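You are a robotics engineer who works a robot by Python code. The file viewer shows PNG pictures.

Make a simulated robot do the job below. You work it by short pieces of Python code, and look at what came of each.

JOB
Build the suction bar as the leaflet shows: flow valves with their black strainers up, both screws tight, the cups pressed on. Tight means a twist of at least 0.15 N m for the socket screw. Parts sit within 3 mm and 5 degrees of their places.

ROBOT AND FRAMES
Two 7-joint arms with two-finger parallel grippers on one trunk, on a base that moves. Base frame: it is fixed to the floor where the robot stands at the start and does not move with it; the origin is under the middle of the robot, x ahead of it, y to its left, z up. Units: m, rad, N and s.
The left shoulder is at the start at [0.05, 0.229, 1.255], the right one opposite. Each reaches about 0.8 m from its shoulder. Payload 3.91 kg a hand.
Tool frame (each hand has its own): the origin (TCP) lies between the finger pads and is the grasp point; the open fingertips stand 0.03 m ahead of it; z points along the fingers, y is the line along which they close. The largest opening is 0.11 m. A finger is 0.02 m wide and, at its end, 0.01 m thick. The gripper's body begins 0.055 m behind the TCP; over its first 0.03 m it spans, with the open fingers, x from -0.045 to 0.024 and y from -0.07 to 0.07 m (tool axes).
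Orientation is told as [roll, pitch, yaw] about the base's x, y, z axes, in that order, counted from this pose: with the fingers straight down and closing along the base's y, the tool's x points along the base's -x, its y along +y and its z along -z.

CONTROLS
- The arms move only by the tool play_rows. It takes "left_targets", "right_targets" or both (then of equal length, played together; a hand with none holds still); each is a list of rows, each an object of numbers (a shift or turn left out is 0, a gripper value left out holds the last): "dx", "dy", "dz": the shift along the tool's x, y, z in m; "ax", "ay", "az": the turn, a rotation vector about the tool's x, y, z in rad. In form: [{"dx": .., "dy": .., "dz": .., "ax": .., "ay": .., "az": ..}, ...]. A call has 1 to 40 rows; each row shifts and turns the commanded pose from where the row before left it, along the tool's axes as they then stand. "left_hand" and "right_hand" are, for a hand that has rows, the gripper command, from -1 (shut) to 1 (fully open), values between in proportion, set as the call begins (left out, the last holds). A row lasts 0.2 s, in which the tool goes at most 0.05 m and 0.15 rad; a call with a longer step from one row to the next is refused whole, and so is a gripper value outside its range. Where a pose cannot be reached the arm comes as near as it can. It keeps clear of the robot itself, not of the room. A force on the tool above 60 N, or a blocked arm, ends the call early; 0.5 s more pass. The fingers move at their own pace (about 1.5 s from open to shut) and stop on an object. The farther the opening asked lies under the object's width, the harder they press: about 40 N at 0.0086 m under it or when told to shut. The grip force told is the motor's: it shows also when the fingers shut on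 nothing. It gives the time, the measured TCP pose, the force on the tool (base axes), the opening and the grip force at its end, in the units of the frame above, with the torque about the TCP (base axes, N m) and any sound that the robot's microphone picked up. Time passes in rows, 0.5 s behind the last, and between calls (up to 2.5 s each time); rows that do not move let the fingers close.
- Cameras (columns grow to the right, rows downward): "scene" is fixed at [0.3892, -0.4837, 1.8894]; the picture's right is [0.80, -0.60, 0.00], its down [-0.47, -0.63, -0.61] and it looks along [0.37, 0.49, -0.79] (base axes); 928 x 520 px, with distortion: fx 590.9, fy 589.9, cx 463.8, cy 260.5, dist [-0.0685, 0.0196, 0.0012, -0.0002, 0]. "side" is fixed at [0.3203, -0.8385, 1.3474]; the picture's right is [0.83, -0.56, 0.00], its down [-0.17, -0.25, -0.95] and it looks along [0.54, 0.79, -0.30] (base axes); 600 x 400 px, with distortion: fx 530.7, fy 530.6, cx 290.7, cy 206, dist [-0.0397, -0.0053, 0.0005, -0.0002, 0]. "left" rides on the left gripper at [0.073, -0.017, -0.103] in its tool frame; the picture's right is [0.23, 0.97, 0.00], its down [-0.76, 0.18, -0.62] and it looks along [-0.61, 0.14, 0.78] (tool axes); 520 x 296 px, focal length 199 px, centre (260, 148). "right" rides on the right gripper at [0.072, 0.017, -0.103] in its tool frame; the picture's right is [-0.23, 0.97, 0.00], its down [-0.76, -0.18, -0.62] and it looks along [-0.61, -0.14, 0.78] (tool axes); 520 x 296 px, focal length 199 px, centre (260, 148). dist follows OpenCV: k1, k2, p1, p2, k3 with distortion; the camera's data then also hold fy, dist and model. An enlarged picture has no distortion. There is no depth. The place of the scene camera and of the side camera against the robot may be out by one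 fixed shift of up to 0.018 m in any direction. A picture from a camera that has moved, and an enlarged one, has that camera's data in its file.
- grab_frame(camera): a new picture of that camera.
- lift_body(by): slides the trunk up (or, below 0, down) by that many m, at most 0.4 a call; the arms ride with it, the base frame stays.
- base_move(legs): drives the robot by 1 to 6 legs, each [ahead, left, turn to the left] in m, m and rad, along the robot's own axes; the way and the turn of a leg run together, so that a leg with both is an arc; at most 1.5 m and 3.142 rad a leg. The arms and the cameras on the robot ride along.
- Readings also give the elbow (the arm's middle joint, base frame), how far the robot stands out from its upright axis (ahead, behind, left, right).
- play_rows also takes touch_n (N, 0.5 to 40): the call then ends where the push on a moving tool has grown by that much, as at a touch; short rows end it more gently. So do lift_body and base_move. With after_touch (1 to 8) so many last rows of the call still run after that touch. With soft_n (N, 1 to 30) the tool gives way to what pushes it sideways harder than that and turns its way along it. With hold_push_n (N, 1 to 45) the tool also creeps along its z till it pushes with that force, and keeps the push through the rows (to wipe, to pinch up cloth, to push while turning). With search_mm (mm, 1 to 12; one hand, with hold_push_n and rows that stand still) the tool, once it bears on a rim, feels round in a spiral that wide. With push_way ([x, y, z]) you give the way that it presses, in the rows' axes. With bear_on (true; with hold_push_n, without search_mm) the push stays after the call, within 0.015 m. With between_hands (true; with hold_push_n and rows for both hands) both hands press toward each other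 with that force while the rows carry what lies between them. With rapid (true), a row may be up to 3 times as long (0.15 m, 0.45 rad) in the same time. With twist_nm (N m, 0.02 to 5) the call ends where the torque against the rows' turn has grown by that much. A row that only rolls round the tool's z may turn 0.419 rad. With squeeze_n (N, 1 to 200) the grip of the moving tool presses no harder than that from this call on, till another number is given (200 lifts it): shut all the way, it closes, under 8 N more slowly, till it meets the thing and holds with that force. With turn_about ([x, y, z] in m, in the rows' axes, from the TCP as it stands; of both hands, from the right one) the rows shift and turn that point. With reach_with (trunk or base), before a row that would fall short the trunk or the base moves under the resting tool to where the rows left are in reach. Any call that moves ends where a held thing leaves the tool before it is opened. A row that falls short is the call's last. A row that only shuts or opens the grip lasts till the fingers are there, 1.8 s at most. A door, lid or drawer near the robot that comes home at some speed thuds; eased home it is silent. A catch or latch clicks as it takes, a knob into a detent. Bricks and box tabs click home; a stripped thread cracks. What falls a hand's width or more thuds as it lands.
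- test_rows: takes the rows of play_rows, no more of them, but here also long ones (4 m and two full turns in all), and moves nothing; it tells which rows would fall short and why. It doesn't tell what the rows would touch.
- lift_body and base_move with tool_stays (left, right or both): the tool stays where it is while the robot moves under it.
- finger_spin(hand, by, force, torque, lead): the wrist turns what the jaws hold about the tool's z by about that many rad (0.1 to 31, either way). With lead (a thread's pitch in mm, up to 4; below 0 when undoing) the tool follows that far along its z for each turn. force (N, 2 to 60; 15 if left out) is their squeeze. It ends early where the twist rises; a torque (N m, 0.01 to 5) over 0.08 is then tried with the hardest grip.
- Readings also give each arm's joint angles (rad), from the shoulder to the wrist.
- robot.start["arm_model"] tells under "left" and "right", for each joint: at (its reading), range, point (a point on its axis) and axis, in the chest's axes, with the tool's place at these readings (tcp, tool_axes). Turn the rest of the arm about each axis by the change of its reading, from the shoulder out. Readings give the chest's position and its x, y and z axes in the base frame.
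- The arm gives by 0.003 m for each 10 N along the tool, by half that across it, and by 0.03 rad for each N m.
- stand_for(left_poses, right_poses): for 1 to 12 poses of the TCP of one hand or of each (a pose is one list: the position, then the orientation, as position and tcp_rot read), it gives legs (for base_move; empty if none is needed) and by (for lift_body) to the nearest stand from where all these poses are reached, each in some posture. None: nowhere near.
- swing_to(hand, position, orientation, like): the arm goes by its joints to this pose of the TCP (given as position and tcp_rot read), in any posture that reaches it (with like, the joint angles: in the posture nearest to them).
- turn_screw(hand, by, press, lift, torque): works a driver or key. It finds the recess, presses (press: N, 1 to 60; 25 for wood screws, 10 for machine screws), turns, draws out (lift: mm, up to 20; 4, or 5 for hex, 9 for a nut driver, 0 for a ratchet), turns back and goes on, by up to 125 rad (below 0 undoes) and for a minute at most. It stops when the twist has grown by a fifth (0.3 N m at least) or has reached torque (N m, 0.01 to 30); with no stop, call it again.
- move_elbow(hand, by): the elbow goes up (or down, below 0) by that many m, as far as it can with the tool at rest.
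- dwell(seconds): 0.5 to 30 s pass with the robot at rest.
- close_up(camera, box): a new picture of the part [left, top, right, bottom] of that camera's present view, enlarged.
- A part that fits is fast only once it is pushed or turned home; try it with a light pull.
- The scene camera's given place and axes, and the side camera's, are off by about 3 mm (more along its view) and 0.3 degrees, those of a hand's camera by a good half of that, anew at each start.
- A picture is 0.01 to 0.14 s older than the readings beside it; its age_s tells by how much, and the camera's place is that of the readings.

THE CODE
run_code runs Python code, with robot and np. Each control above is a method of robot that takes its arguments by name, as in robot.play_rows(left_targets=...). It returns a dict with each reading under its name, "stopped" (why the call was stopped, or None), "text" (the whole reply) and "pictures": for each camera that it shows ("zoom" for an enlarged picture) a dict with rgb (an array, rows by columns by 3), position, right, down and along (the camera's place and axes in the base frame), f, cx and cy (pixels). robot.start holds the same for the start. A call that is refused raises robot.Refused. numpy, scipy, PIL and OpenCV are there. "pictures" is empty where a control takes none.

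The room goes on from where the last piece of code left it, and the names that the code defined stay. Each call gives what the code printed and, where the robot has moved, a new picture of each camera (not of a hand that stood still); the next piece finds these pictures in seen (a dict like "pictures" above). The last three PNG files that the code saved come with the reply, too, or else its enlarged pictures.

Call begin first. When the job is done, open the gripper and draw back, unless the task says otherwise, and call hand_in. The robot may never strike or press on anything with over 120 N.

Request:
begin()

```text
The code runs in /workdir/runs/start0.
clock: 0.0
left_position: [0.3126, 0.162, 1.2429]
left_tcp_rot: [0.002, -0.001, 0.002]
left_ft_force: [-0.6, 0.1, 0.4]
left_moment: [0.03, 0.02, -0.01]
left_opening: 0.1102
left_gripper_force: 0.0
left_joint angles: [1.881, 0.81, -1.246, 2.154, -1.068, 1.888, -1.679]
left_elbow: [0.2643, 0.4433, 1.3317]
right_position: [0.4116, -0.1686, 1.1341]
right_tcp_rot: [0.0, 0.001, 0.001]
right_ft_force: [-1.1, 0.2, 0.7]
right_moment: [-0.02, 0.03, 0.0]
right_opening: 0.11
right_gripper_force: 0.1
right_joint angles: [1.34, 0.712, -1.056, 1.96, 1.541, -1.97, 1.197]
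right_elbow: [0.2927, -0.4186, 1.2073]
trunk travel left (down, up): [-0.475, 0.028]
robot x, y, heading: [0.0039, 0.001, 0.003]
stands out: [0.456, 0.295, 0.507, 0.488]
chest position: [0.0001, 0.0004, 1.2553]
chest axes: [[1.0, 0.0, 0.0], [0.0, 1.0, 0.0], [0.0, 0.0, 1.0]]
at 0 s; pictures: scene, right, left, side
```

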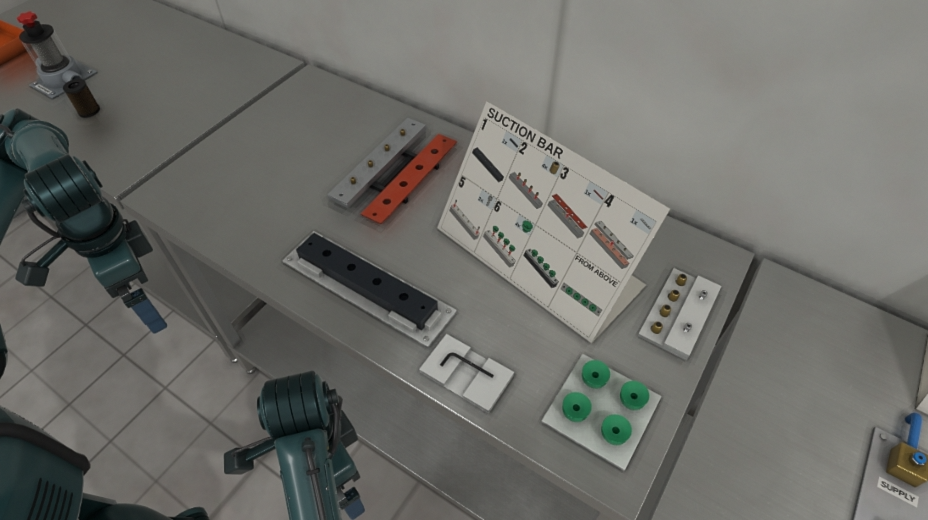

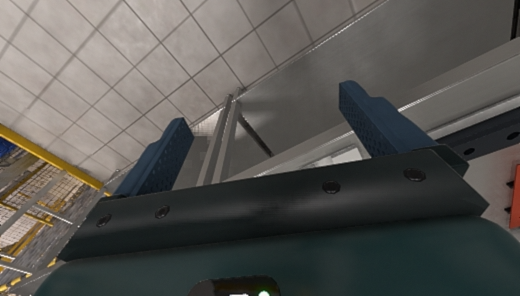

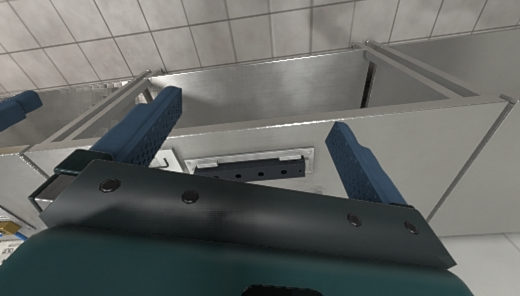

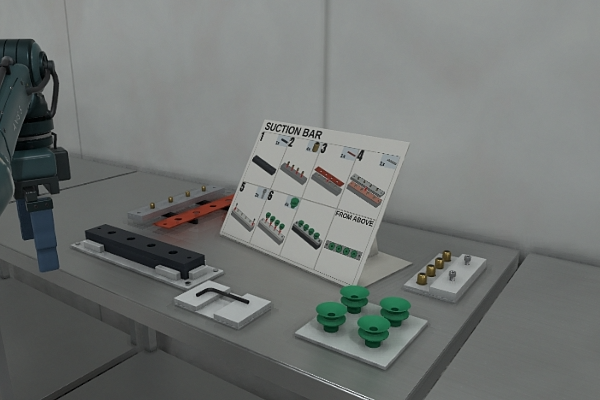

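```python
from PIL import Image
import cv2, os
print(robot.start.keys())
print(robot.start["arm_model"])
def cu(cam, box, name=None):
    r = robot.close_up(camera=cam, box=box)
    p = r["pictures"]["zoom"]
    if name: Image.fromarray(p["rgb"]).save(name)
    return p
p=cu("scene",[430,95,680,345],"a.png"); print({k:v for k,v in p.items() if k!='rgb'}, p['rgb'].shape)
p=cu("side",[215,115,415,290],"b.png")
```

```text
dict_keys(['stopped', 'text', 'clock', 'left_position', 'left_tcp_rot', 'left_ft_force', 'left_moment', 'left_opening', 'left_gripper_force', 'left_joint angles', 'left_elbow', 'right_position', 'right_tcp_rot', 'right_ft_force', 'right_moment', 'right_opening', 'right_gripper_force', 'right_joint angles', 'right_elbow', 'trunk travel left (down, up)', 'robot x, y, heading', 'stands out', 'chest position', 'chest axes', 'pictures', 'arm_model'])
{'left': {'at': [1.88094, 0.81018, -1.24669, 2.15391, -1.06867, 1.88914, -1.67848], 'range': [[-1.15192, 2.96706], [-0.40143, 2.56563], [-2.56563, 2.56563], [0.03491, 2.51327], [-2.86234, 2.86234], [-2.00713, 2.00713], [-3.00197, 3.00197]], 'point': [[0.05, 0.1646, 0.0], [0.05, 0.229, 0.0], [0.111, 0.2964, 0.0196], [0.2646, 0.4405, 0.0755], [0.2916, 0.3547, 0.1146], [0.3127, 0.1621, 0.1783], [0.3128, 0.1621, 0.1233]], 'axis': [[0.0, -1.0, 0.0], [-0.3052, 0.0, 0.9523], [-0.6565, -0.7244, -0.2104], [0.509, -0.2195, -0.8323], [-0.1033, 0.9444, -0.3123], [0.994, 0.109, 0.0009], [-0.0008, -0.0009, 1.0]], 'slides': [False, False, False, False, False, False, False], 'tcp': [0.3129, 0.1623, -0.0117], 'tool_axes': [[-1.0, -0.0017, -0.0008], [-0.0017, 1.0, 0.0009], [0.0008, 0.0009, -1.0]]}, 'right': {'at': [1.34041, 0.71227, -1.05592, 1.96053, 1.54182, -1.97013, 1.19764], 'range': [[-1.15192, 2.96706], [-0.40143, 2.56563],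 [-2.56563, 2.56563], [0.03491, 2.51327], [-2.86234, 2.86234], [-2.00713, 2.00713], [-3.00197, 3.00197]], 'point': [[0.05, -0.1646, 0.0], [0.05, -0.229, 0.0], [0.1185, -0.2898, -0.0161], [0.2918, -0.4184, -0.0466], [0.3427, -0.3432, -0.0098], [0.4113, -0.1682, 0.0696], [0.4113, -0.1682, 0.0146]], 'axis': [[0.0, -1.0, 0.0], [-0.2283, 0.0, -0.9736], [0.7369, -0.6535, -0.1728], [-0.1146, -0.3727, 0.9208], [0.3362, 0.8577, 0.389], [0.9311, -0.3649, -0.0002], [-0.0002, 0.0002, -1.0]], 'slides': [False, False, False, False, False, False, False], 'tcp': [0.4113, -0.1682, -0.1204], 'tool_axes': [[-1.0, 0.0003, 0.0002], [0.0003, 1.0, 0.0002], [-0.0002, 0.0002, -1.0]]}}
{'position': array([ 0.3892, -0.4837,  1.8894]), 'right': array([ 0.8011, -0.5985,  0.    ]), 'down': array([-0.4722, -0.632 , -0.6145]), 'along': array([ 0.3678,  0.4923, -0.7889]), 'f': 1207.0, 'cx': 274.5, 'cy': 343.9, 'age_s': 0.042} (518, 928, 3)
at 0 s; pictures: a.png, b.png
```

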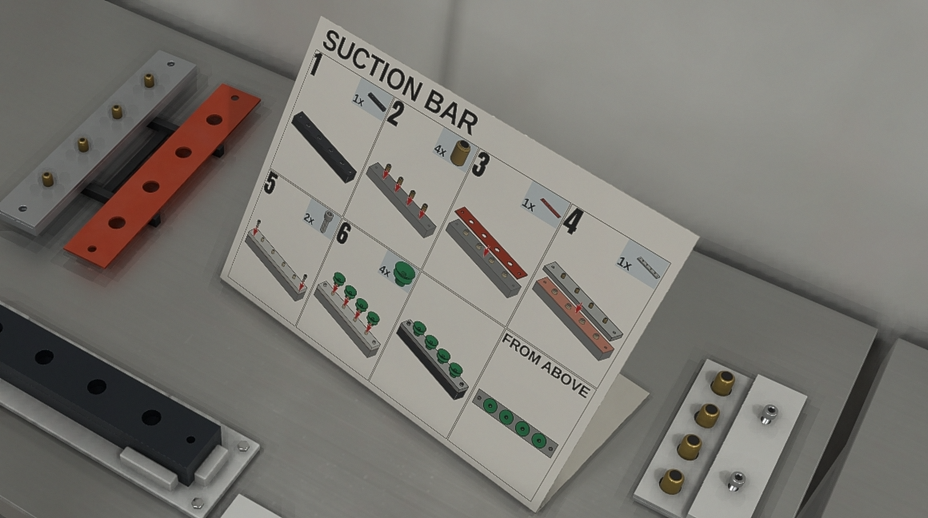

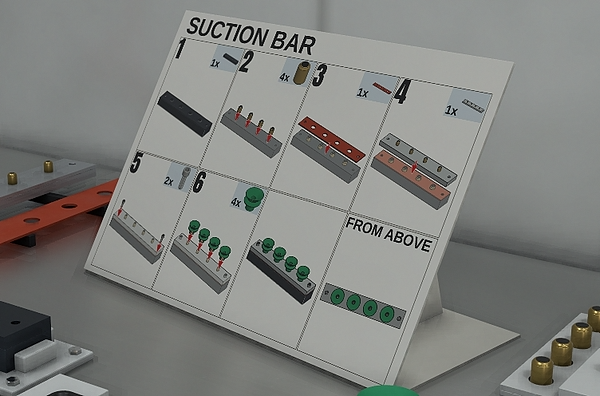

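```python
p=cu("scene",[625,260,735,365],"a.png")
p=cu("side",[405,235,505,305],"b.png")
p=cu("scene",[410,325,525,415],"c.png")
```

```text
at 0 s; pictures: a.png, b.png, c.png
```

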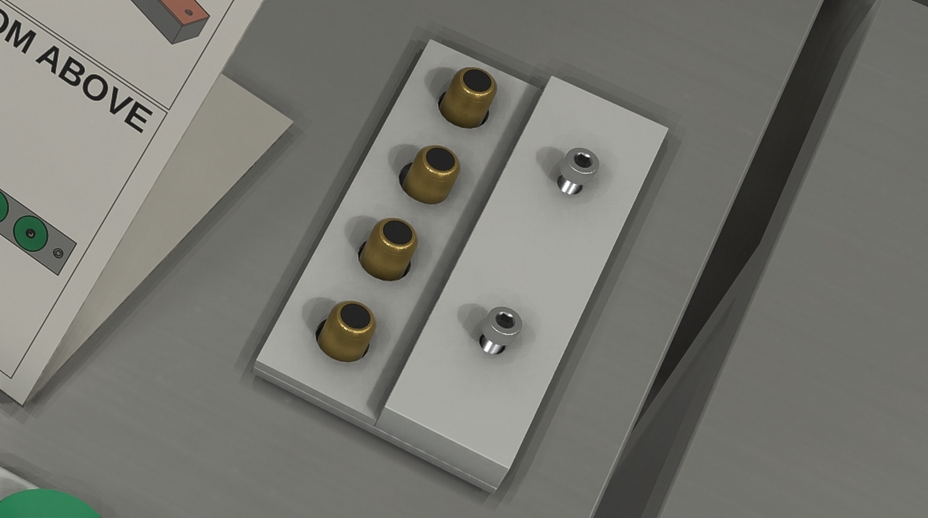

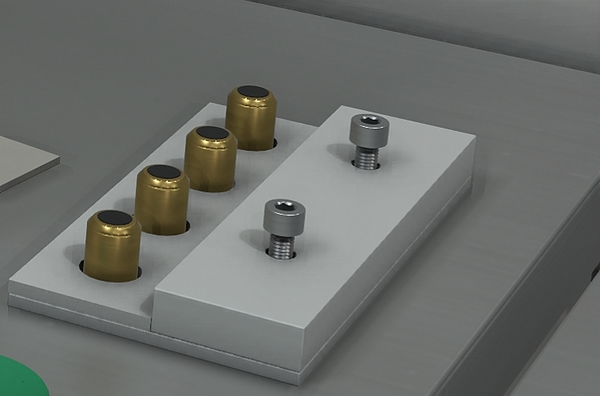

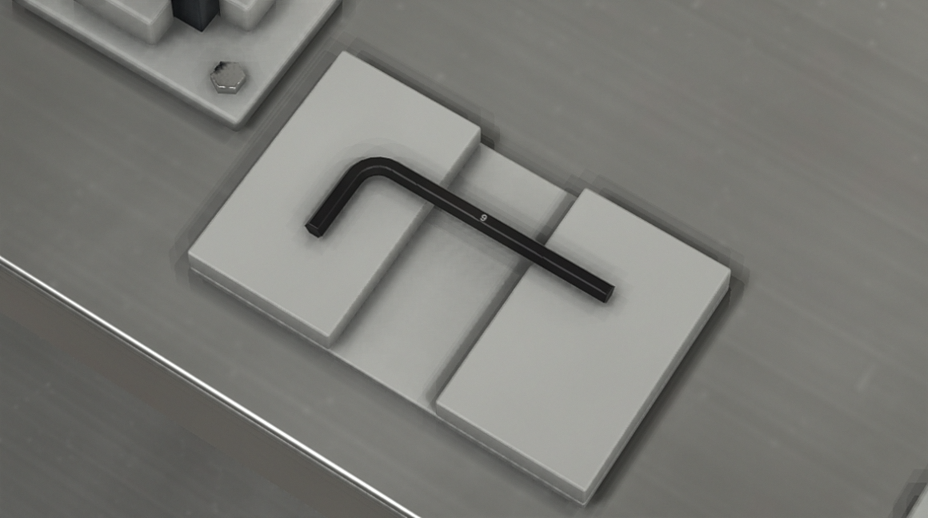

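```python
p=cu("scene",[275,220,465,355],"a.png")
p=cu("scene",[320,110,465,230],"b.png")
p=cu("side",[285,275,440,375],"c.png")
```

```text
at 0 s; pictures: a.png, b.png, c.png
```

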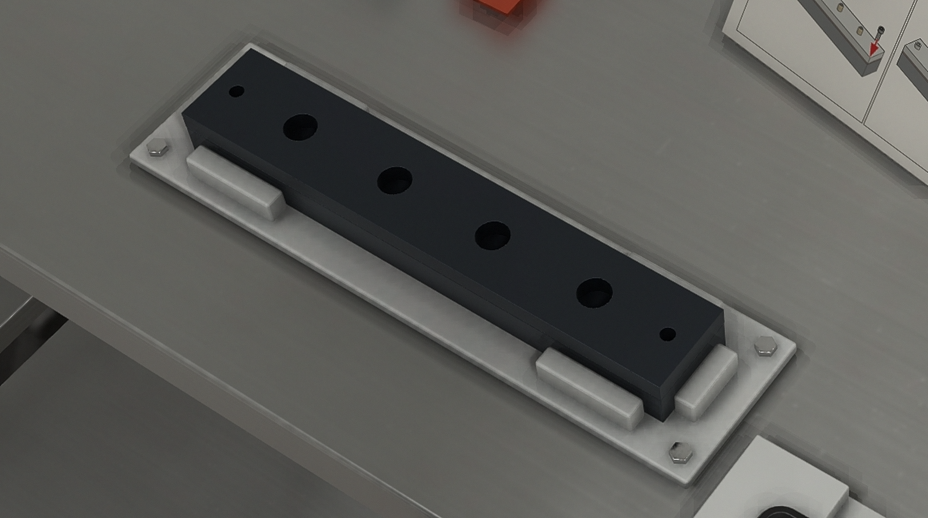

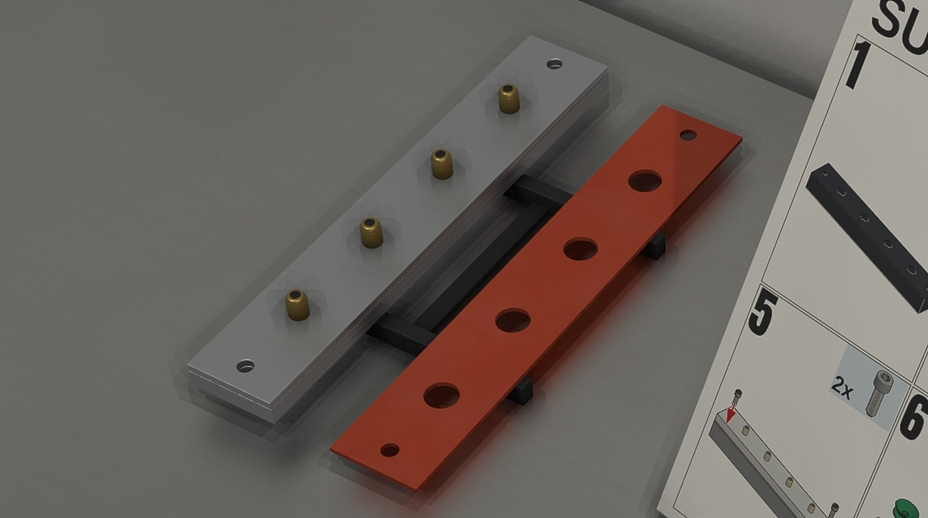

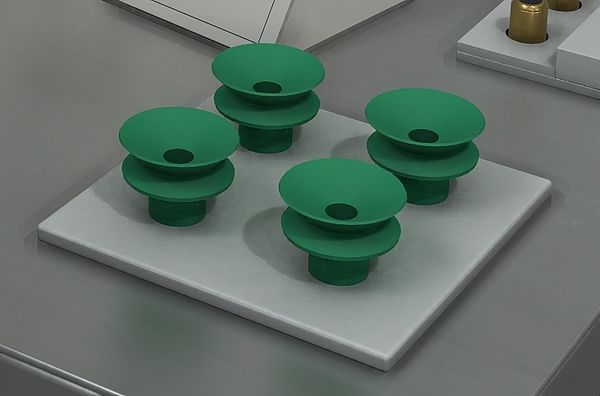

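```python
p=cu("side",[235,130,335,200],"a.png")
p=cu("side",[120,175,240,245],"b.png")
p=cu("side",[65,215,280,335],"c.png")
```

```text
at 0 s; pictures: a.png, b.png, c.png
```

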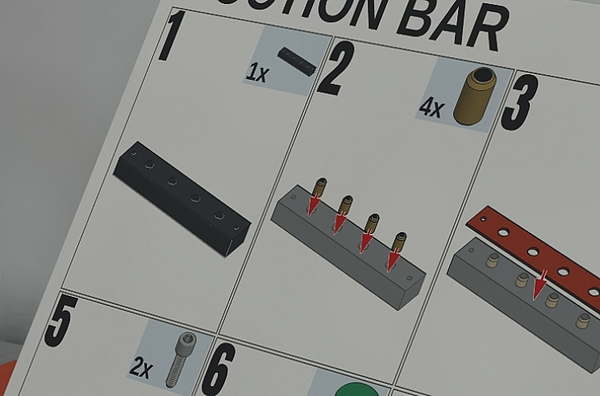

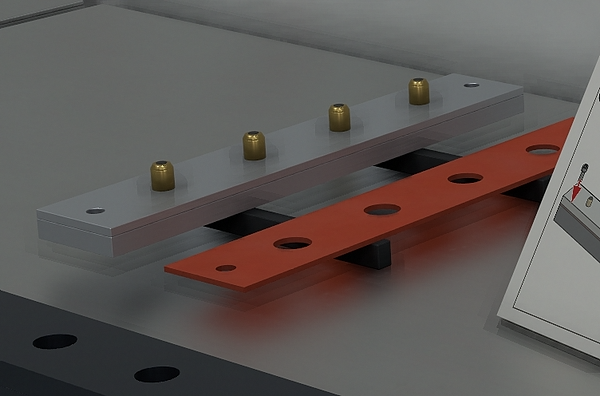

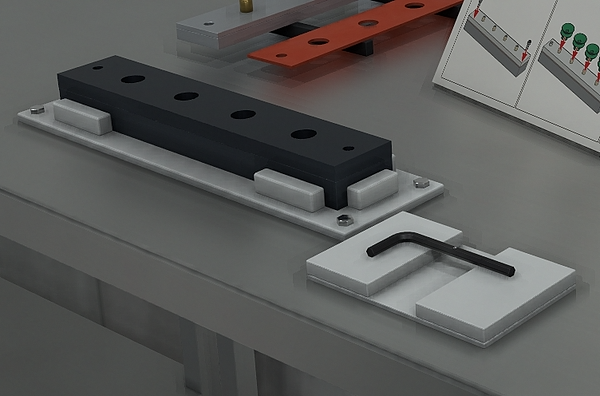

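```python
from scipy.spatial.transform import Rotation as Rot
np.set_printoptions(precision=4, suppress=True, linewidth=150)
def ray(p,u,v):
    d = p['along'] + (u-p['cx'])/p['f']*p['right'] + (v-p['cy'])/p.get('fy',p['f'])*p['down']
    return np.array(p['position']), d/np.linalg.norm(d)
def tri(*obs):
    A=np.zeros((3,3)); b=np.zeros(3); rs=[]
    for p,u,v in obs:
        o,d=ray(p,u,v); M=np.eye(3)-np.outer(d,d); A+=M; b+=M@o; rs.append((o,d))
    X=np.linalg.solve(A,b)
    return X, [round(1000*np.linalg.norm(np.cross(X-o,d)),2) for o,d in rs]
def onz(p,u,v,z):
    o,d=ray(p,u,v); return o+d*(z-o[2])/d[2]
def proj(p,X):
    d=np.array(X)-p['position']; z=d@p['along']
    return np.array([p['cx']+p['f']*(d@p['right'])/z, p['cy']+p.get('fy',p['f'])*(d@p['down'])/z])
s_rack=cu("scene",[625,260,735,365]); d_rack=cu("side",[405,235,505,305])
s_key=cu("scene",[410,325,525,415]); s_bar=cu("scene",[275,220,465,355]); s_cov=cu("scene",[320,110,465,230])
d_cup=cu("side",[285,275,440,375]); d_cov=cu("side",[120,175,240,245]); d_bar=cu("side",[65,215,280,335])
s_cup=cu("scene",[535,345,670,475],"a.png")
print("valves")
for a,b in [((356,316),(115,217)),((397,233),(164,171)),((440,160),(212,133)),((477,80),(253,91))]:
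    print(tri((s_rack,*a),(d_rack,*b)))
print("screws")
for a,b in [((505,320),(285,206)),((582,160),(369,120))]:
    print(tri((s_rack,*a),(d_rack,*b)))
print("rack corners")
for a,b in [((255,362),(8,281)),((384,406),(153,288)),((506,468),(304,329)),((668,128),(476,136)),((495,492),(299,385))]:
    print(tri((s_rack,*a),(d_rack,*b)))
print("bar")
for a,b in [((236,91),(98,68)),((300,127),(133,79)),((394,180),(186,96)),((492,236),(243,115)),((594,293),(303,134)),((667,334),(348,148)),((182,112),(57,73)),((661,387),(338,173)),((723,309),(391,142))]:
    print(tri((s_bar,*a),(d_bar,*b)))
print("cover")
for a,b in [((245,366),(95,211)),((296,295),(161,163)),((370,222),(254,133)),((440,154),(339,105)),((508,88),(418,80)),((554,63),(471,85)),((187,366),(36,211)),((271,404),(111,229)),((608,67),(523,87))]:
    print(tri((s_cov,*a),(d_cov,*b)))
print("gasket")
for a,b in [((389,450),(225,268)),((441,395),(292,243)),((513,320),(381,210)),((580,249),(465,178)),((645,180),(544,149)),((330,449),(164,266)),((417,488),(245,287))]:
    print(tri((s_cov,*a),(d_cov,*b)))
print("key")
for a,b in [((313,231),(370,252)),((609,294),(511,271)),((484,217),(456,247))]:
    print(tri((s_key,*a),(d_bar,*b)))
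```

```text
valves
(array([ 1.0408, -0.2296,  0.9273]), [np.float64(3.69), np.float64(3.69)])
(array([ 1.0835, -0.2131,  0.9273]), [np.float64(3.67), np.float64(3.67)])
(array([ 1.1249, -0.1993,  0.9267]), [np.float64(4.03), np.float64(4.03)])
(array([ 1.1686, -0.1814,  0.9267]), [np.float64(4.17), np.float64(4.17)])
screws
(array([ 1.08  , -0.2674,  0.9355]), [np.float64(3.85), np.float64(3.85)])
(array([ 1.1642, -0.2359,  0.9353]), [np.float64(4.26), np.float64(4.26)])
rack corners
(array([ 1.0066, -0.2151,  0.9072]), [np.float64(3.32), np.float64(3.32)])
(array([ 1.0245, -0.2614,  0.9185]), [np.float64(3.62), np.float64(3.62)])
(array([ 1.0418, -0.3075,  0.918 ]), [np.float64(3.24), np.float64(3.24)])
(array([ 1.2197, -0.2422,  0.9179]), [np.float64(4.45), np.float64(4.45)])
(array([ 1.0427, -0.3079,  0.8985]), [np.float64(3.94), np.float64(3.94)])
bar
(array([0.6005, 0.3416, 0.9353]), [np.float64(1.54), np.float64(1.54)])
(array([0.6161, 0.2975, 0.936 ]), [np.float64(1.66), np.float64(1.66)])
(array([0.6386, 0.2352, 0.9364]), [np.float64(1.69), np.float64(1.69)])
(array([0.6613, 0.1727, 0.936 ]), [np.float64(1.62), np.float64(1.62)])
(array([0.6836, 0.1101, 0.937 ]), [np.float64(1.94), np.float64(1.94)])
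(array([0.6994, 0.0667, 0.9374]), [np.float64(1.83), np.float64(1.83)])
(array([0.5693, 0.345 , 0.9364]), [np.float64(1.88), np.float64(1.88)])
(array([0.682 , 0.0465, 0.9299]), [np.float64(1.39), np.float64(1.39)])
(array([0.7313, 0.0632, 0.9357]), [np.float64(2.03), np.float64(2.03)])
cover
(array([0.727 , 0.4402, 0.9233]), [np.float64(2.49), np.float64(2.49)])
(array([0.7699, 0.457 , 0.9373]), [np.float64(2.95), np.float64(2.95)])
(array([0.8318, 0.4828, 0.937 ]), [np.float64(2.89), np.float64(2.89)])
(array([0.8925, 0.507 , 0.9374]), [np.float64(2.98), np.float64(2.98)])
(array([0.9544, 0.533 , 0.9367]), [np.float64(3.67), np.float64(3.67)])
(array([0.9968, 0.5503, 0.923 ]), [np.float64(3.74), np.float64(3.74)])
(array([0.7026, 0.4593, 0.9226]), [np.float64(2.41), np.float64(2.41)])
(array([0.7242, 0.4078, 0.9231]), [np.float64(2.61), np.float64(2.61)])
(array([1.0201, 0.5278, 0.9233]), [np.float64(3.81), np.float64(3.81)])
gasket
(array([0.7616, 0.3531, 0.9109]), [np.float64(2.5), np.float64(2.5)])
(array([0.8045, 0.3707, 0.9107]), [np.float64(2.7), np.float64(2.7)])
(array([0.8658, 0.3956, 0.9104]), [np.float64(3.37), np.float64(3.37)])
(array([0.9268, 0.4197, 0.9109]), [np.float64(3.16), np.float64(3.16)])
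(array([0.9893, 0.4455, 0.9104]), [np.float64(3.2), np.float64(3.2)])
(array([0.7371, 0.3718, 0.9113]), [np.float64(2.35), np.float64(2.35)])
(array([0.7593, 0.3218, 0.9107]), [np.float64(2.49), np.float64(2.49)])
key
(array([ 0.6626, -0.0457,  0.9138]), [np.float64(1.42), np.float64(1.42)])
(array([ 0.7243, -0.1203,  0.9145]), [np.float64(2.05), np.float64(2.05)])
(array([ 0.7088, -0.0759,  0.9168]), [np.float64(1.49), np.float64(1.49)])
at 0 s; pictures: a.png
```

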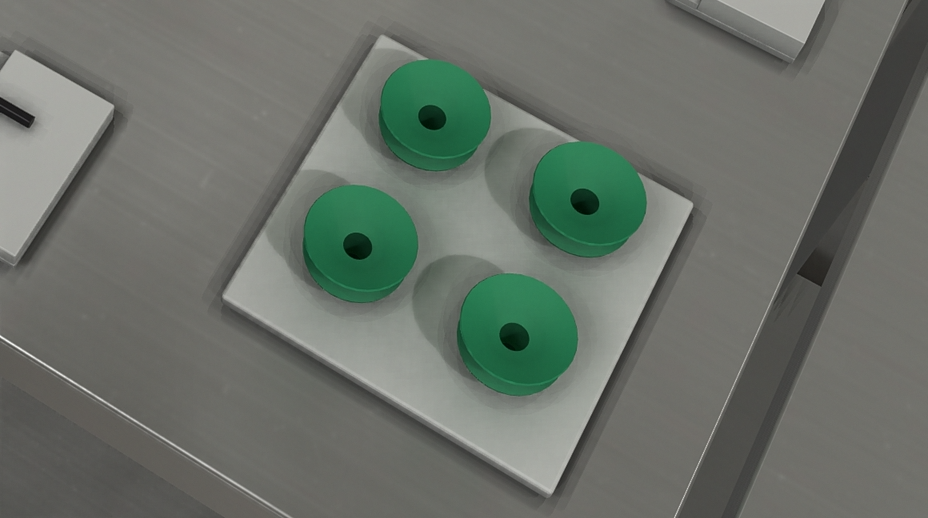

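```python
TH=np.radians(19.9)
U=np.array([np.cos(TH),np.sin(TH),0]); V=np.array([-np.sin(TH),np.cos(TH),0]); Z=np.array([0,0,1.])
def uv(X): return np.array([X@U,X@V,X[2]])
def W(u,v,z): return u*U+v*V+z*Z
s_all=cu("scene",[0,0,928,520],"a.png"); d_all=cu("side",[0,0,600,400],"b.png")
print({k:v for k,v in s_all.items() if k!='rgb'})
print("edge",uv(onz(s_key,0,260,0.896)),uv(onz(s_key,420,517,0.896)),uv(onz(s_bar,0,243,0.896)),uv(onz(s_bar,440,517,0.896)))
print("right edge",uv(onz(s_rack,820,0,0.896)),uv(onz(s_rack,590,517,0.896)))
s_l=cu("scene",[430,95,680,345]); d_l=cu("side",[215,115,415,290])
for a,b in [((322,16),(186,10)),((700,236),(514,63)),((220,277),(84,269)),((537,513),(385,396)),((649,394),(520,335))]:
    X,e=tri((s_l,*a),(d_l,*b)); print("leaflet",uv(X),e)
for a,b in [((357,245),(178,156)),((432,117),(267,87)),((584,201),(423,136)),((514,336),(341,211))]:
    X,e=tri((s_cup,*a),(d_cup,*b)); print("cup",uv(X),e)
for nm,X in [("v1",[1.0408,-0.2296,0.92]),("v4",[1.1686,-0.1814,0.92]),("s2",[1.1642,-0.2359,0.93]),("bar",[0.65,0.204,0.95]),("cover",[0.862,0.495,0.92])]:
    print(nm,uv(np.array(X)))
    r=robot.stand_for(right_poses=[X+[0,0,TH]])
    print(r)
```

```text
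{'position': array([ 0.3892, -0.4837,  1.8894]), 'right': array([ 0.8011, -0.5985,  0.    ]), 'down': array([-0.4722, -0.632 , -0.6145]), 'along': array([ 0.3678,  0.4923, -0.7889]), 'f': 561.2, 'cx': 463.4, 'cy': 260.5, 'age_s': 0.042}
edge [ 0.5513 -0.1844  0.896 ] [ 0.5531 -0.3475  0.896 ] [0.5514 0.1789 0.896 ] [ 0.5524 -0.1278  0.896 ]
right edge [ 1.1917 -0.6816  0.896 ] [ 0.8896 -0.6823  0.896 ]
leaflet [ 1.0363 -0.0889  1.1592] [np.float64(3.79), np.float64(3.79)]
leaflet [ 0.9599 -0.5023  1.1593] [np.float64(4.32), np.float64(4.32)]
leaflet [ 0.8885 -0.0612  0.8984] [np.float64(2.73), np.float64(2.73)]
leaflet [ 0.8061 -0.4762  0.9044] [np.float64(5.14), np.float64(5.14)]
leaflet [ 0.9967 -0.5106  0.8992] [np.float64(3.92), np.float64(3.92)]
cup [ 0.6606 -0.515   0.9315] [np.float64(2.27), np.float64(2.27)]
cup [ 0.7351 -0.5153  0.932 ] [np.float64(2.65), np.float64(2.65)]
cup [ 0.7348 -0.5899  0.9319] [np.float64(2.81), np.float64(2.81)]
cup [ 0.6598 -0.59    0.9323] [np.float64(2.51), np.float64(2.51)]
v1 [ 0.9005 -0.5702  0.92  ]
{'stopped': None, 'text': 'legs: [[0.375, -0.225, 0.0], [0.0, 0.0, 1.047]]\nby: 0.0', 'legs': [[0.375, -0.225, 0.0], [0.0, 0.0, 1.047]], 'by': 0.0, 'pictures': {}}
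v4 [ 1.0371 -0.5683  0.92  ]
{'stopped': None, 'text': 'legs: [[0.45, -0.45, 0.0], [0.0, 0.0, 1.571]]\nby: -0.1', 'legs': [[0.45, -0.45, 0.0], [0.0, 0.0, 1.571]], 'by': -0.1, 'pictures': {}}
s2 [ 1.0144 -0.6181  0.93  ]
{'stopped': None, 'text': 'legs: [[0.45, -0.45, 0.0], [0.0, 0.0, 1.571]]\nby: -0.1', 'legs': [[0.45, -0.45, 0.0], [0.0, 0.0, 1.571]], 'by': -0.1, 'pictures': {}}
bar [ 0.6806 -0.0294  0.95  ]
{'stopped': None, 'text': 'legs: [[0.225, 0.15, 0.0]]\nby: 0.0', 'legs': [[0.225, 0.15, 0.0]], 'by': 0.0, 'pictures': {}}
cover [0.979 0.172 0.92 ]
{'stopped': None, 'text': 'legs: [[0.15, 0.375, 0.0], [0.0, 0.0, 1.571]]\nby: -0.1', 'legs': [[0.15, 0.375, 0.0], [0.0, 0.0, 1.571]], 'by': -0.1, 'pictures': {}}
at 0 s; pictures: scene, side, a.png, b.png
```

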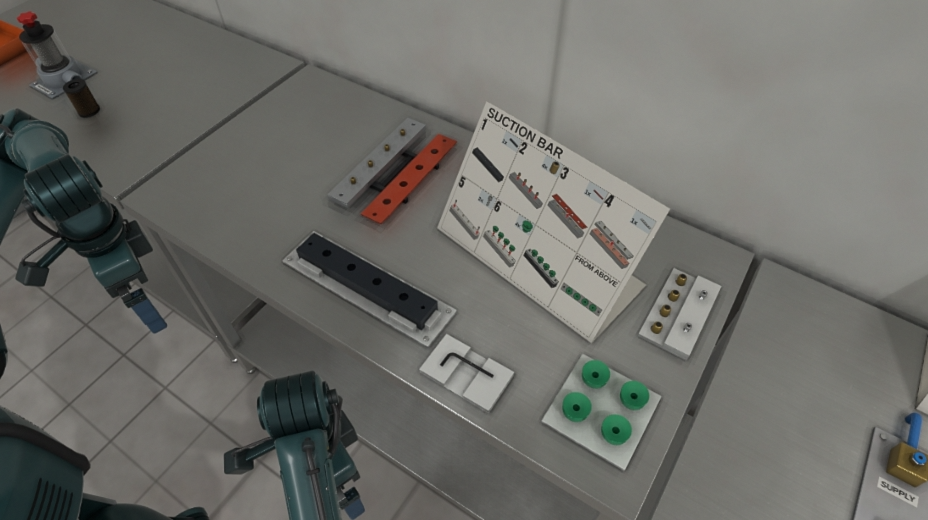

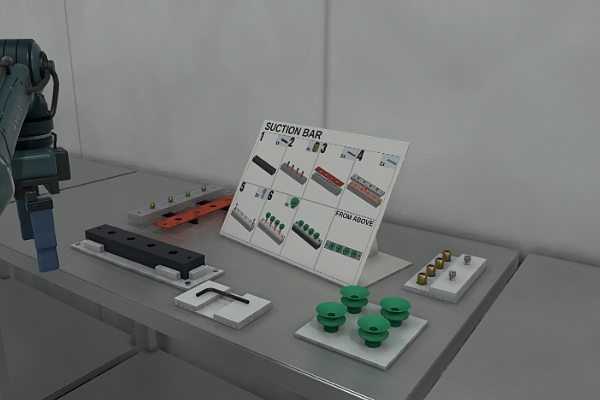

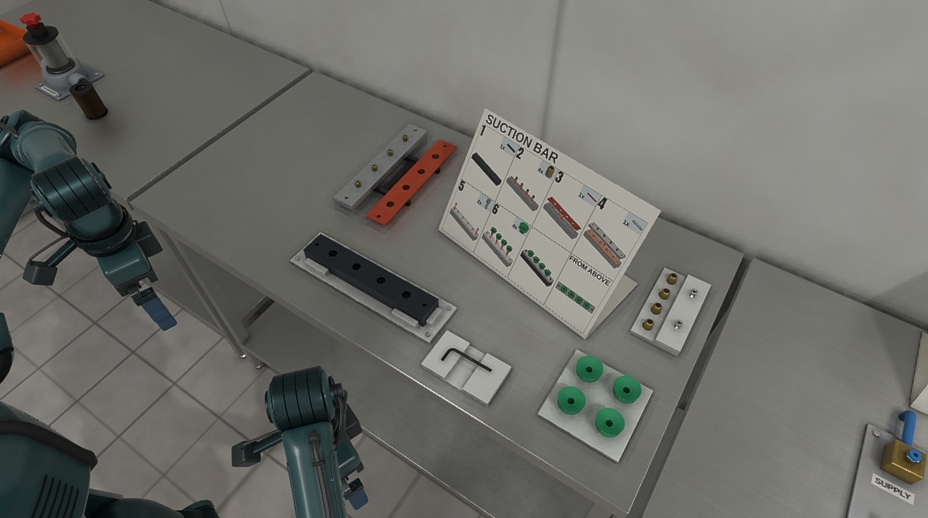

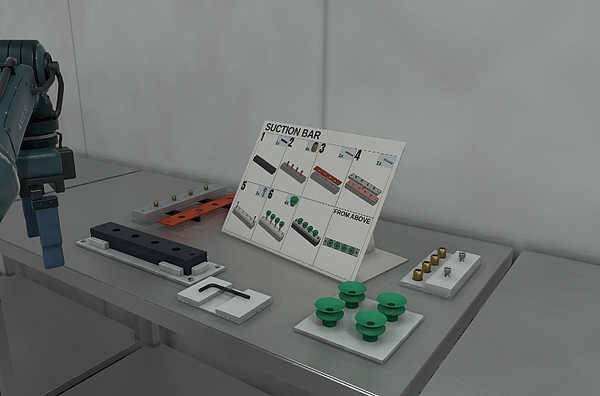

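```python
R0=np.diag([-1.,1,-1])
S=dict(robot.start)
def upd(r):
    for k,v in r.items():
        if k not in('pictures','text'): S[k]=v
    return r
def RM(rpy): return Rot.from_euler('xyz',rpy).as_matrix()@R0
def RPY(R): return Rot.from_matrix(R@R0).as_euler('xyz')
def pose(h): return np.array(S[h+'_position'],float), RM(S[h+'_tcp_rot'])
def Ry_(yaw): return RM([0,0,TH+yaw])   # fingers down, yaw against the table's axes
def mkrows(p0,Ra,p1,Rb,step=0.04,astep=0.12,n=None):
    rv=Rot.from_matrix(Ra.T@Rb).as_rotvec(); d=np.array(p1)-p0
    if n is None: n=max(1,int(np.ceil(max(np.linalg.norm(d)/step,np.linalg.norm(rv)/astep))))
    rows=[];R=Ra.copy();dR=Rot.from_rotvec(rv/n).as_matrix()
    for i in range(n):
        s=R.T@(d/n); rows.append(dict(dx=float(s[0]),dy=float(s[1]),dz=float(s[2]),ax=float(rv[0]/n),ay=float(rv[1]/n),az=float(rv[2]/n))); R=R@dR
    return rows
def st(h):
    p,R=pose(h); e=RPY(Rot.from_euler('z',-TH).as_matrix()@R)
    print(h,'uvz',uv(p),'rpy',e,'F',S[h+'_ft_force'],'M',S[h+'_moment'],'open',S[h+'_opening'],'gf',S[h+'_gripper_force'],'stop',S['stopped'],'t',S['clock'])
def play(h,rows,grip=None,**kw):
    a={h+'_targets':rows}
    if grip is not None: a[h+'_hand']=float(grip)
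    return upd(robot.play_rows(**a,**kw))
def move(h,p1=None,R1=None,step=0.04,astep=0.12,grip=None,show=True,hold=0,**kw):
    p0,Ra=pose(h)
    p1=p0 if p1 is None else np.array(p1); R1=Ra if R1 is None else R1
    rows=mkrows(p0,Ra,p1,R1,step,astep)+[{}]*hold
    while rows:
        r=play(h,rows[:40],grip,**kw); rows=rows[40:]
        if r['stopped']: break
    if show: st(h)
    return r
def test(h,p1,R1):
    p0,Ra=pose(h); rows=mkrows(p0,Ra,np.array(p1),R1,0.05,0.15)
    return robot.test_rows(**{h+'_targets':rows})['text']
p,R=pose('right')
R1=RM([0,0.75,0]); print(R1[:,2]); print(test('right',p+[0,0,0.03],R1))
```

```text
[-0.6816  0.     -0.7317]
every row is in reach
at 0 s; pictures: scene, side
```

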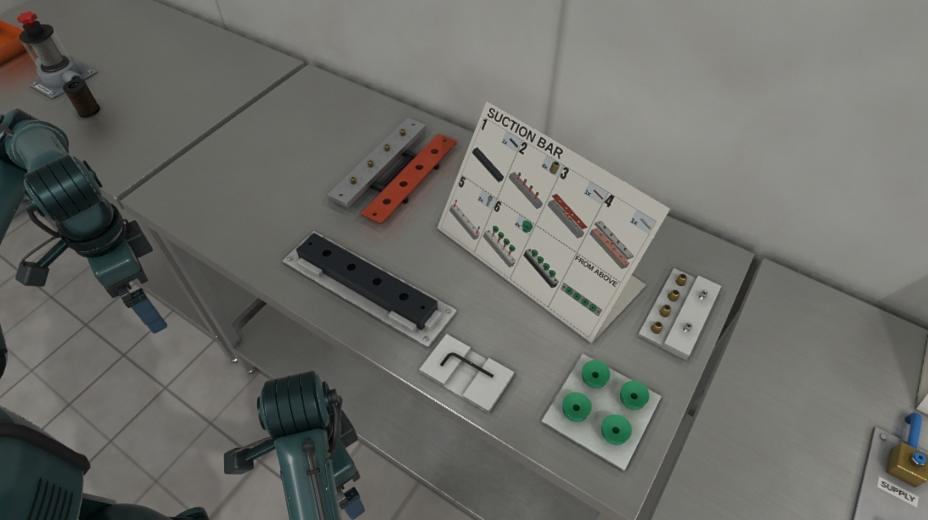

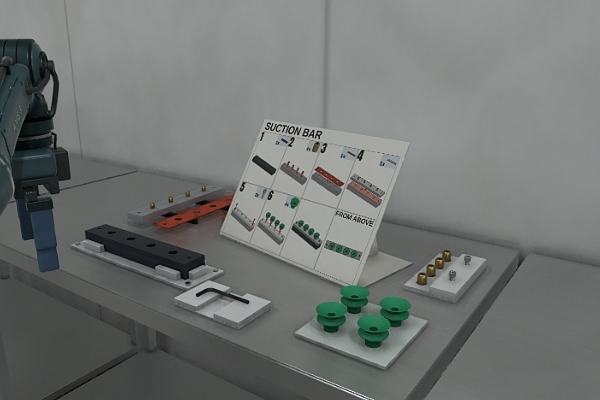

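```python
r=move('right',p+[0,0,0.03],R1)
print(r['text'])
pz=cu('right',[0,0,520,296],'a.png'); print({k:v for k,v in pz.items() if k!='rgb'})
```

```text
right uvz [ 0.3276 -0.2978  1.1642] rpy [ 0.002   0.753  -0.3463] F [-1.1, -0.7, -0.4] M [0.04, 0.07, -0.03] open 0.11 gf 0.0 stop None t 1.9
clock: 1.9
left_position: [0.3125, 0.1619, 1.2427]
left_tcp_rot: [0.002, -0.001, 0.002]
left_ft_force: [0.7, 0.3, -0.5]
left_moment: [-0.01, -0.01, 0.0]
left_opening: 0.1102
left_gripper_force: 0.0
left_joint angles: [1.869, 0.81, -1.239, 2.157, -1.075, 1.892, -1.676]
left_elbow: [0.264, 0.4414, 1.3314]
right_position: [0.4094, -0.1685, 1.1642]
right_tcp_rot: [0.002, 0.753, 0.001]
right_ft_force: [-1.1, -0.7, -0.4]
right_moment: [0.04, 0.07, -0.03]
right_opening: 0.11
right_gripper_force: 0.0
right_joint angles: [1.808, 0.541, -1.794, 1.381, 2.367, -2.011, 0.925]
right_elbow: [0.3202, -0.3713, 1.3186]
right joints allow a turn about the tool's z of: [2.443, -3.84]
trunk travel left (down, up): [-0.475, 0.028]
robot x, y, heading: [0.0039, 0.001, 0.003]
stands out: [0.598, 0.295, 0.507, 0.441]
chest position: [-0.0004, -0.0005, 1.2561]
chest axes: [[1.0, 0.0, 0.0], [0.0, 1.0, 0.0], [0.0, 0.0, 1.0]]
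{'position': array([ 0.4293, -0.1515,  1.2897]), 'right': array([ 0.1646,  0.9743, -0.1541]), 'down': array([ 0.9822, -0.1762, -0.0649]), 'along': array([-0.0905, -0.1407, -0.9859]), 'f': 198.7, 'cx': 260.0, 'cy': 148.0, 'age_s': 0.039}
at 2 s; pictures: scene, right, side, a.png
```

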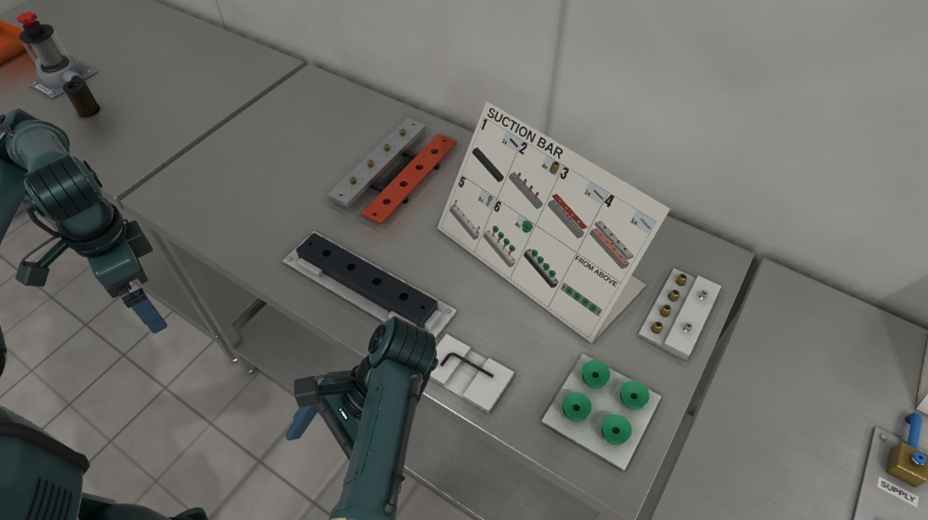

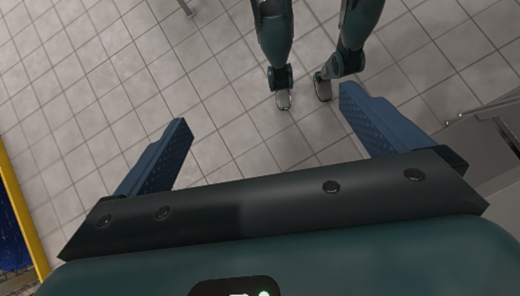

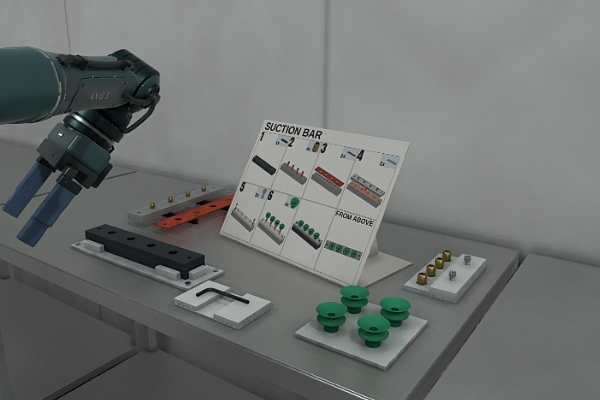

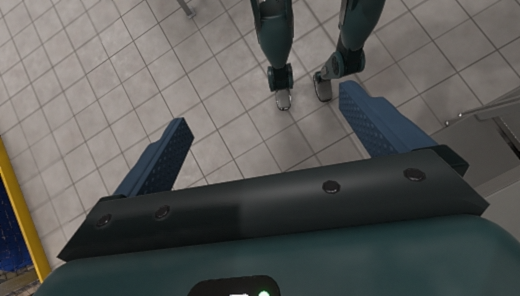

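```python
print(onz(pz,284,110,0),onz(pz,326,101,0))
pz1=pz
r=move('right',np.array([0.40,-0.17,1.14]),RM([0,0,0]))
print(r['text'].split('right joints allow')[-1][:80])
rows=[dict(az=-0.3)]*10
print(robot.test_rows(right_targets=rows)['text'])
r=play('right',rows); st('right'); print(S['stands out'])
pz2=cu('right',[0,0,520,296])
```

```text
[ 0.0933 -0.1376  0.    ] [0.0908 0.132  0.    ]
right uvz [ 0.3191 -0.2964  1.1426] rpy [ 0.     -0.009  -0.3443] F [0.4, 1.0, -0.3] M [0.0, -0.01, 0.0] open 0.11 gf 0.1 stop None t 3.8
 a turn about the tool's z of: [1.92, -4.189]
trunk travel left (down, up): [-0.
every row is in reach
right uvz [ 0.3187 -0.296   1.1416] rpy [-0.001   0.003   2.6547] F [-0.3, -0.1, 0.2] M [0.0, -0.01, -0.01] open 0.11 gf 0.0 stop None t 6.2
[0.499, 0.295, 0.507, 0.499]
at 6 s; pictures: scene, right, side, 040_zoom.png
```

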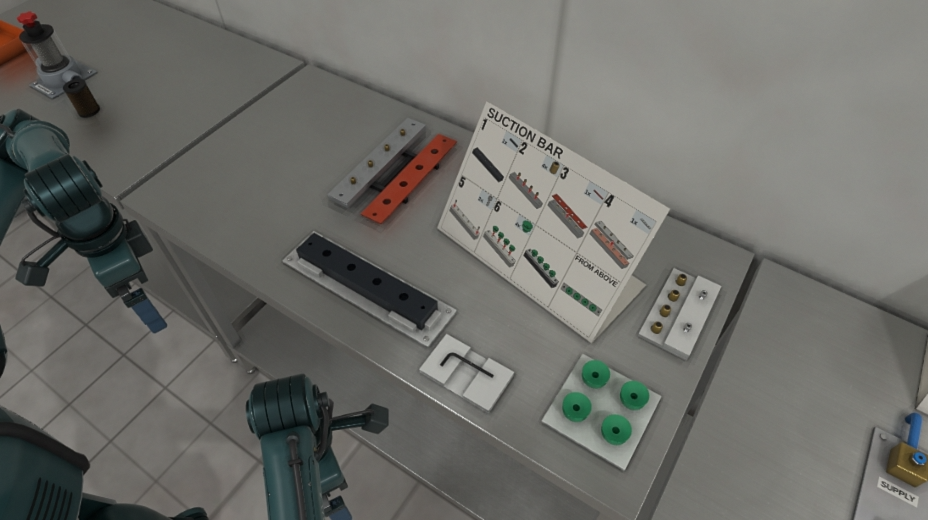

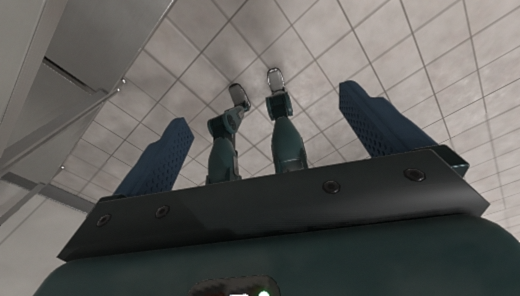

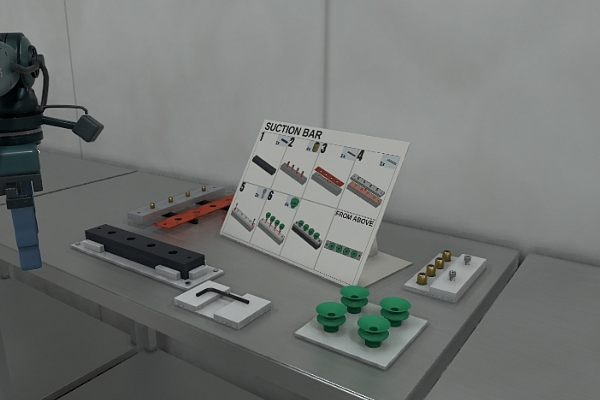

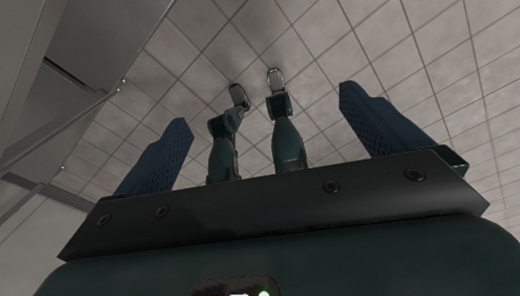

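```python
Rt=Rot.from_euler('x',0.45).as_matrix()@RM([0,0,np.pi/2+0.3]); print(Rt)
pt=np.array([0.27,-0.5,1.1])
t=test('right',pt,Rt); print(t)
if 'every row' in t:
    r=move('right',pt,Rt); pz3=cu('right',[0,0,520,296])
```

```text
[[ 0.2955 -0.9553  0.    ]
 [-0.8602 -0.2661  0.435 ]
 [-0.4155 -0.1285 -0.9004]]
every row is in reach
right uvz [ 0.0836 -0.564   1.0977] rpy [-0.14   -0.43    1.5487] F [-0.1, -0.6, 0.0] M [-0.03, 0.01, 0.03] open 0.11 gf 0.0 stop None t 8.9
at 9 s; pictures: scene, right, side, 044_zoom.png
```

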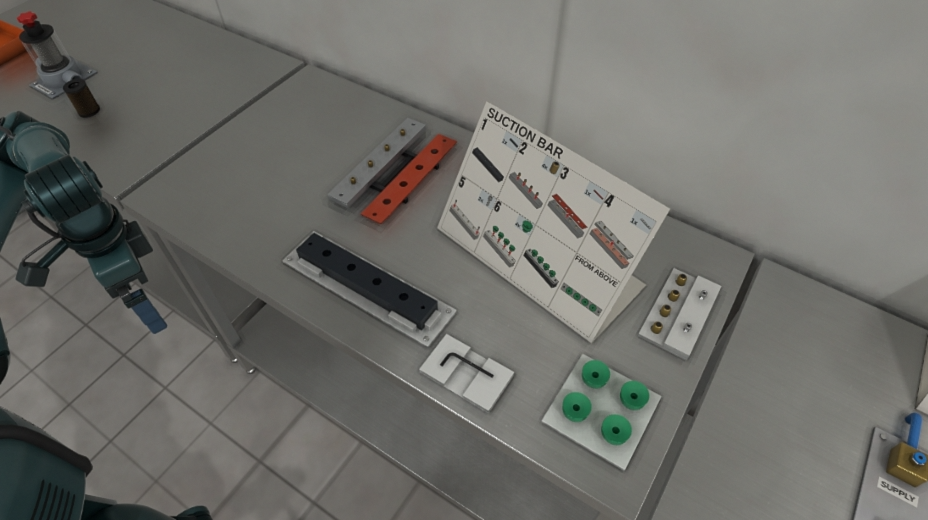

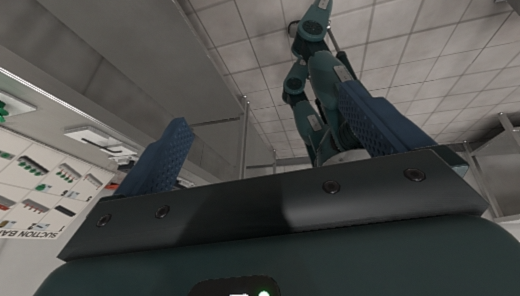

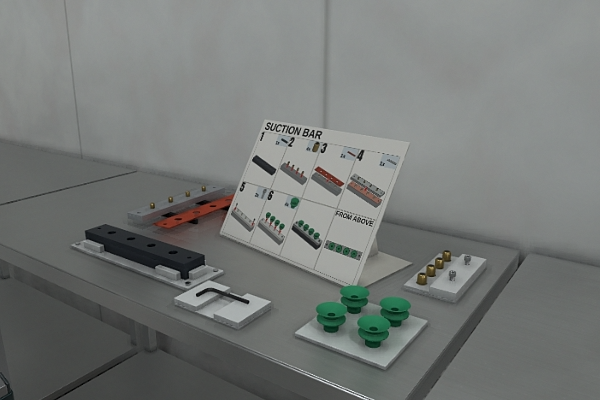

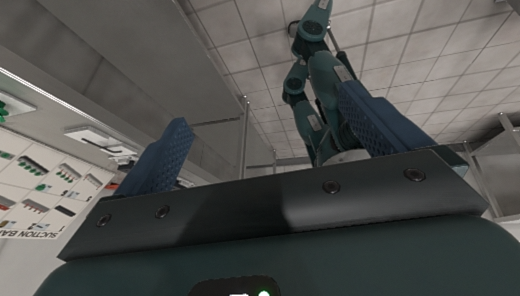

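```python
Rt=Rot.from_euler('x',0.85).as_matrix()@RM([0,0,np.pi/2+0.45]); 
pt=np.array([0.25,-0.47,1.1])
t=test('right',pt,Rt); print(t)
if 'every row' in t:
    r=move('right',pt,Rt)
pz3=cu('right',[140,0,460,180])
im=cv2.resize(pz3['rgb'],None,fx=2,fy=2,interpolation=cv2.INTER_CUBIC).copy()
for x in [0,0.1,0.15,0.2]:
    a=proj(pz3,[x,0,0.0])*2;b=proj(pz3,[x,0,1.2])*2
    cv2.line(im,tuple(a.astype(int).tolist()),tuple(b.astype(int).tolist()),(255,255,0),1)
for z in [0.3,0.6,0.8,0.9,1.0]:
    a=proj(pz3,[0,0,z])*2;b=proj(pz3,[0.2,0,z])*2
    cv2.line(im,tuple(a.astype(int).tolist()),tuple(b.astype(int).tolist()),(255,0,0),1); cv2.putText(im,str(z),tuple(b.astype(int).tolist()),0,0.5,(255,0,0))
Image.fromarray(im).save('a.png'); print(S['stands out'])
```

```text
every row is in reach
right uvz [ 0.0756 -0.5253  1.1023] rpy [-0.464  -0.734   1.8607] F [-0.1, 0.3, 0.5] M [-0.01, 0.01, 0.0] open 0.11 gf 0.0 stop None t 10.1
[0.358, 0.295, 0.506, 0.662]
at 10 s; pictures: scene, right, side, a.png
```

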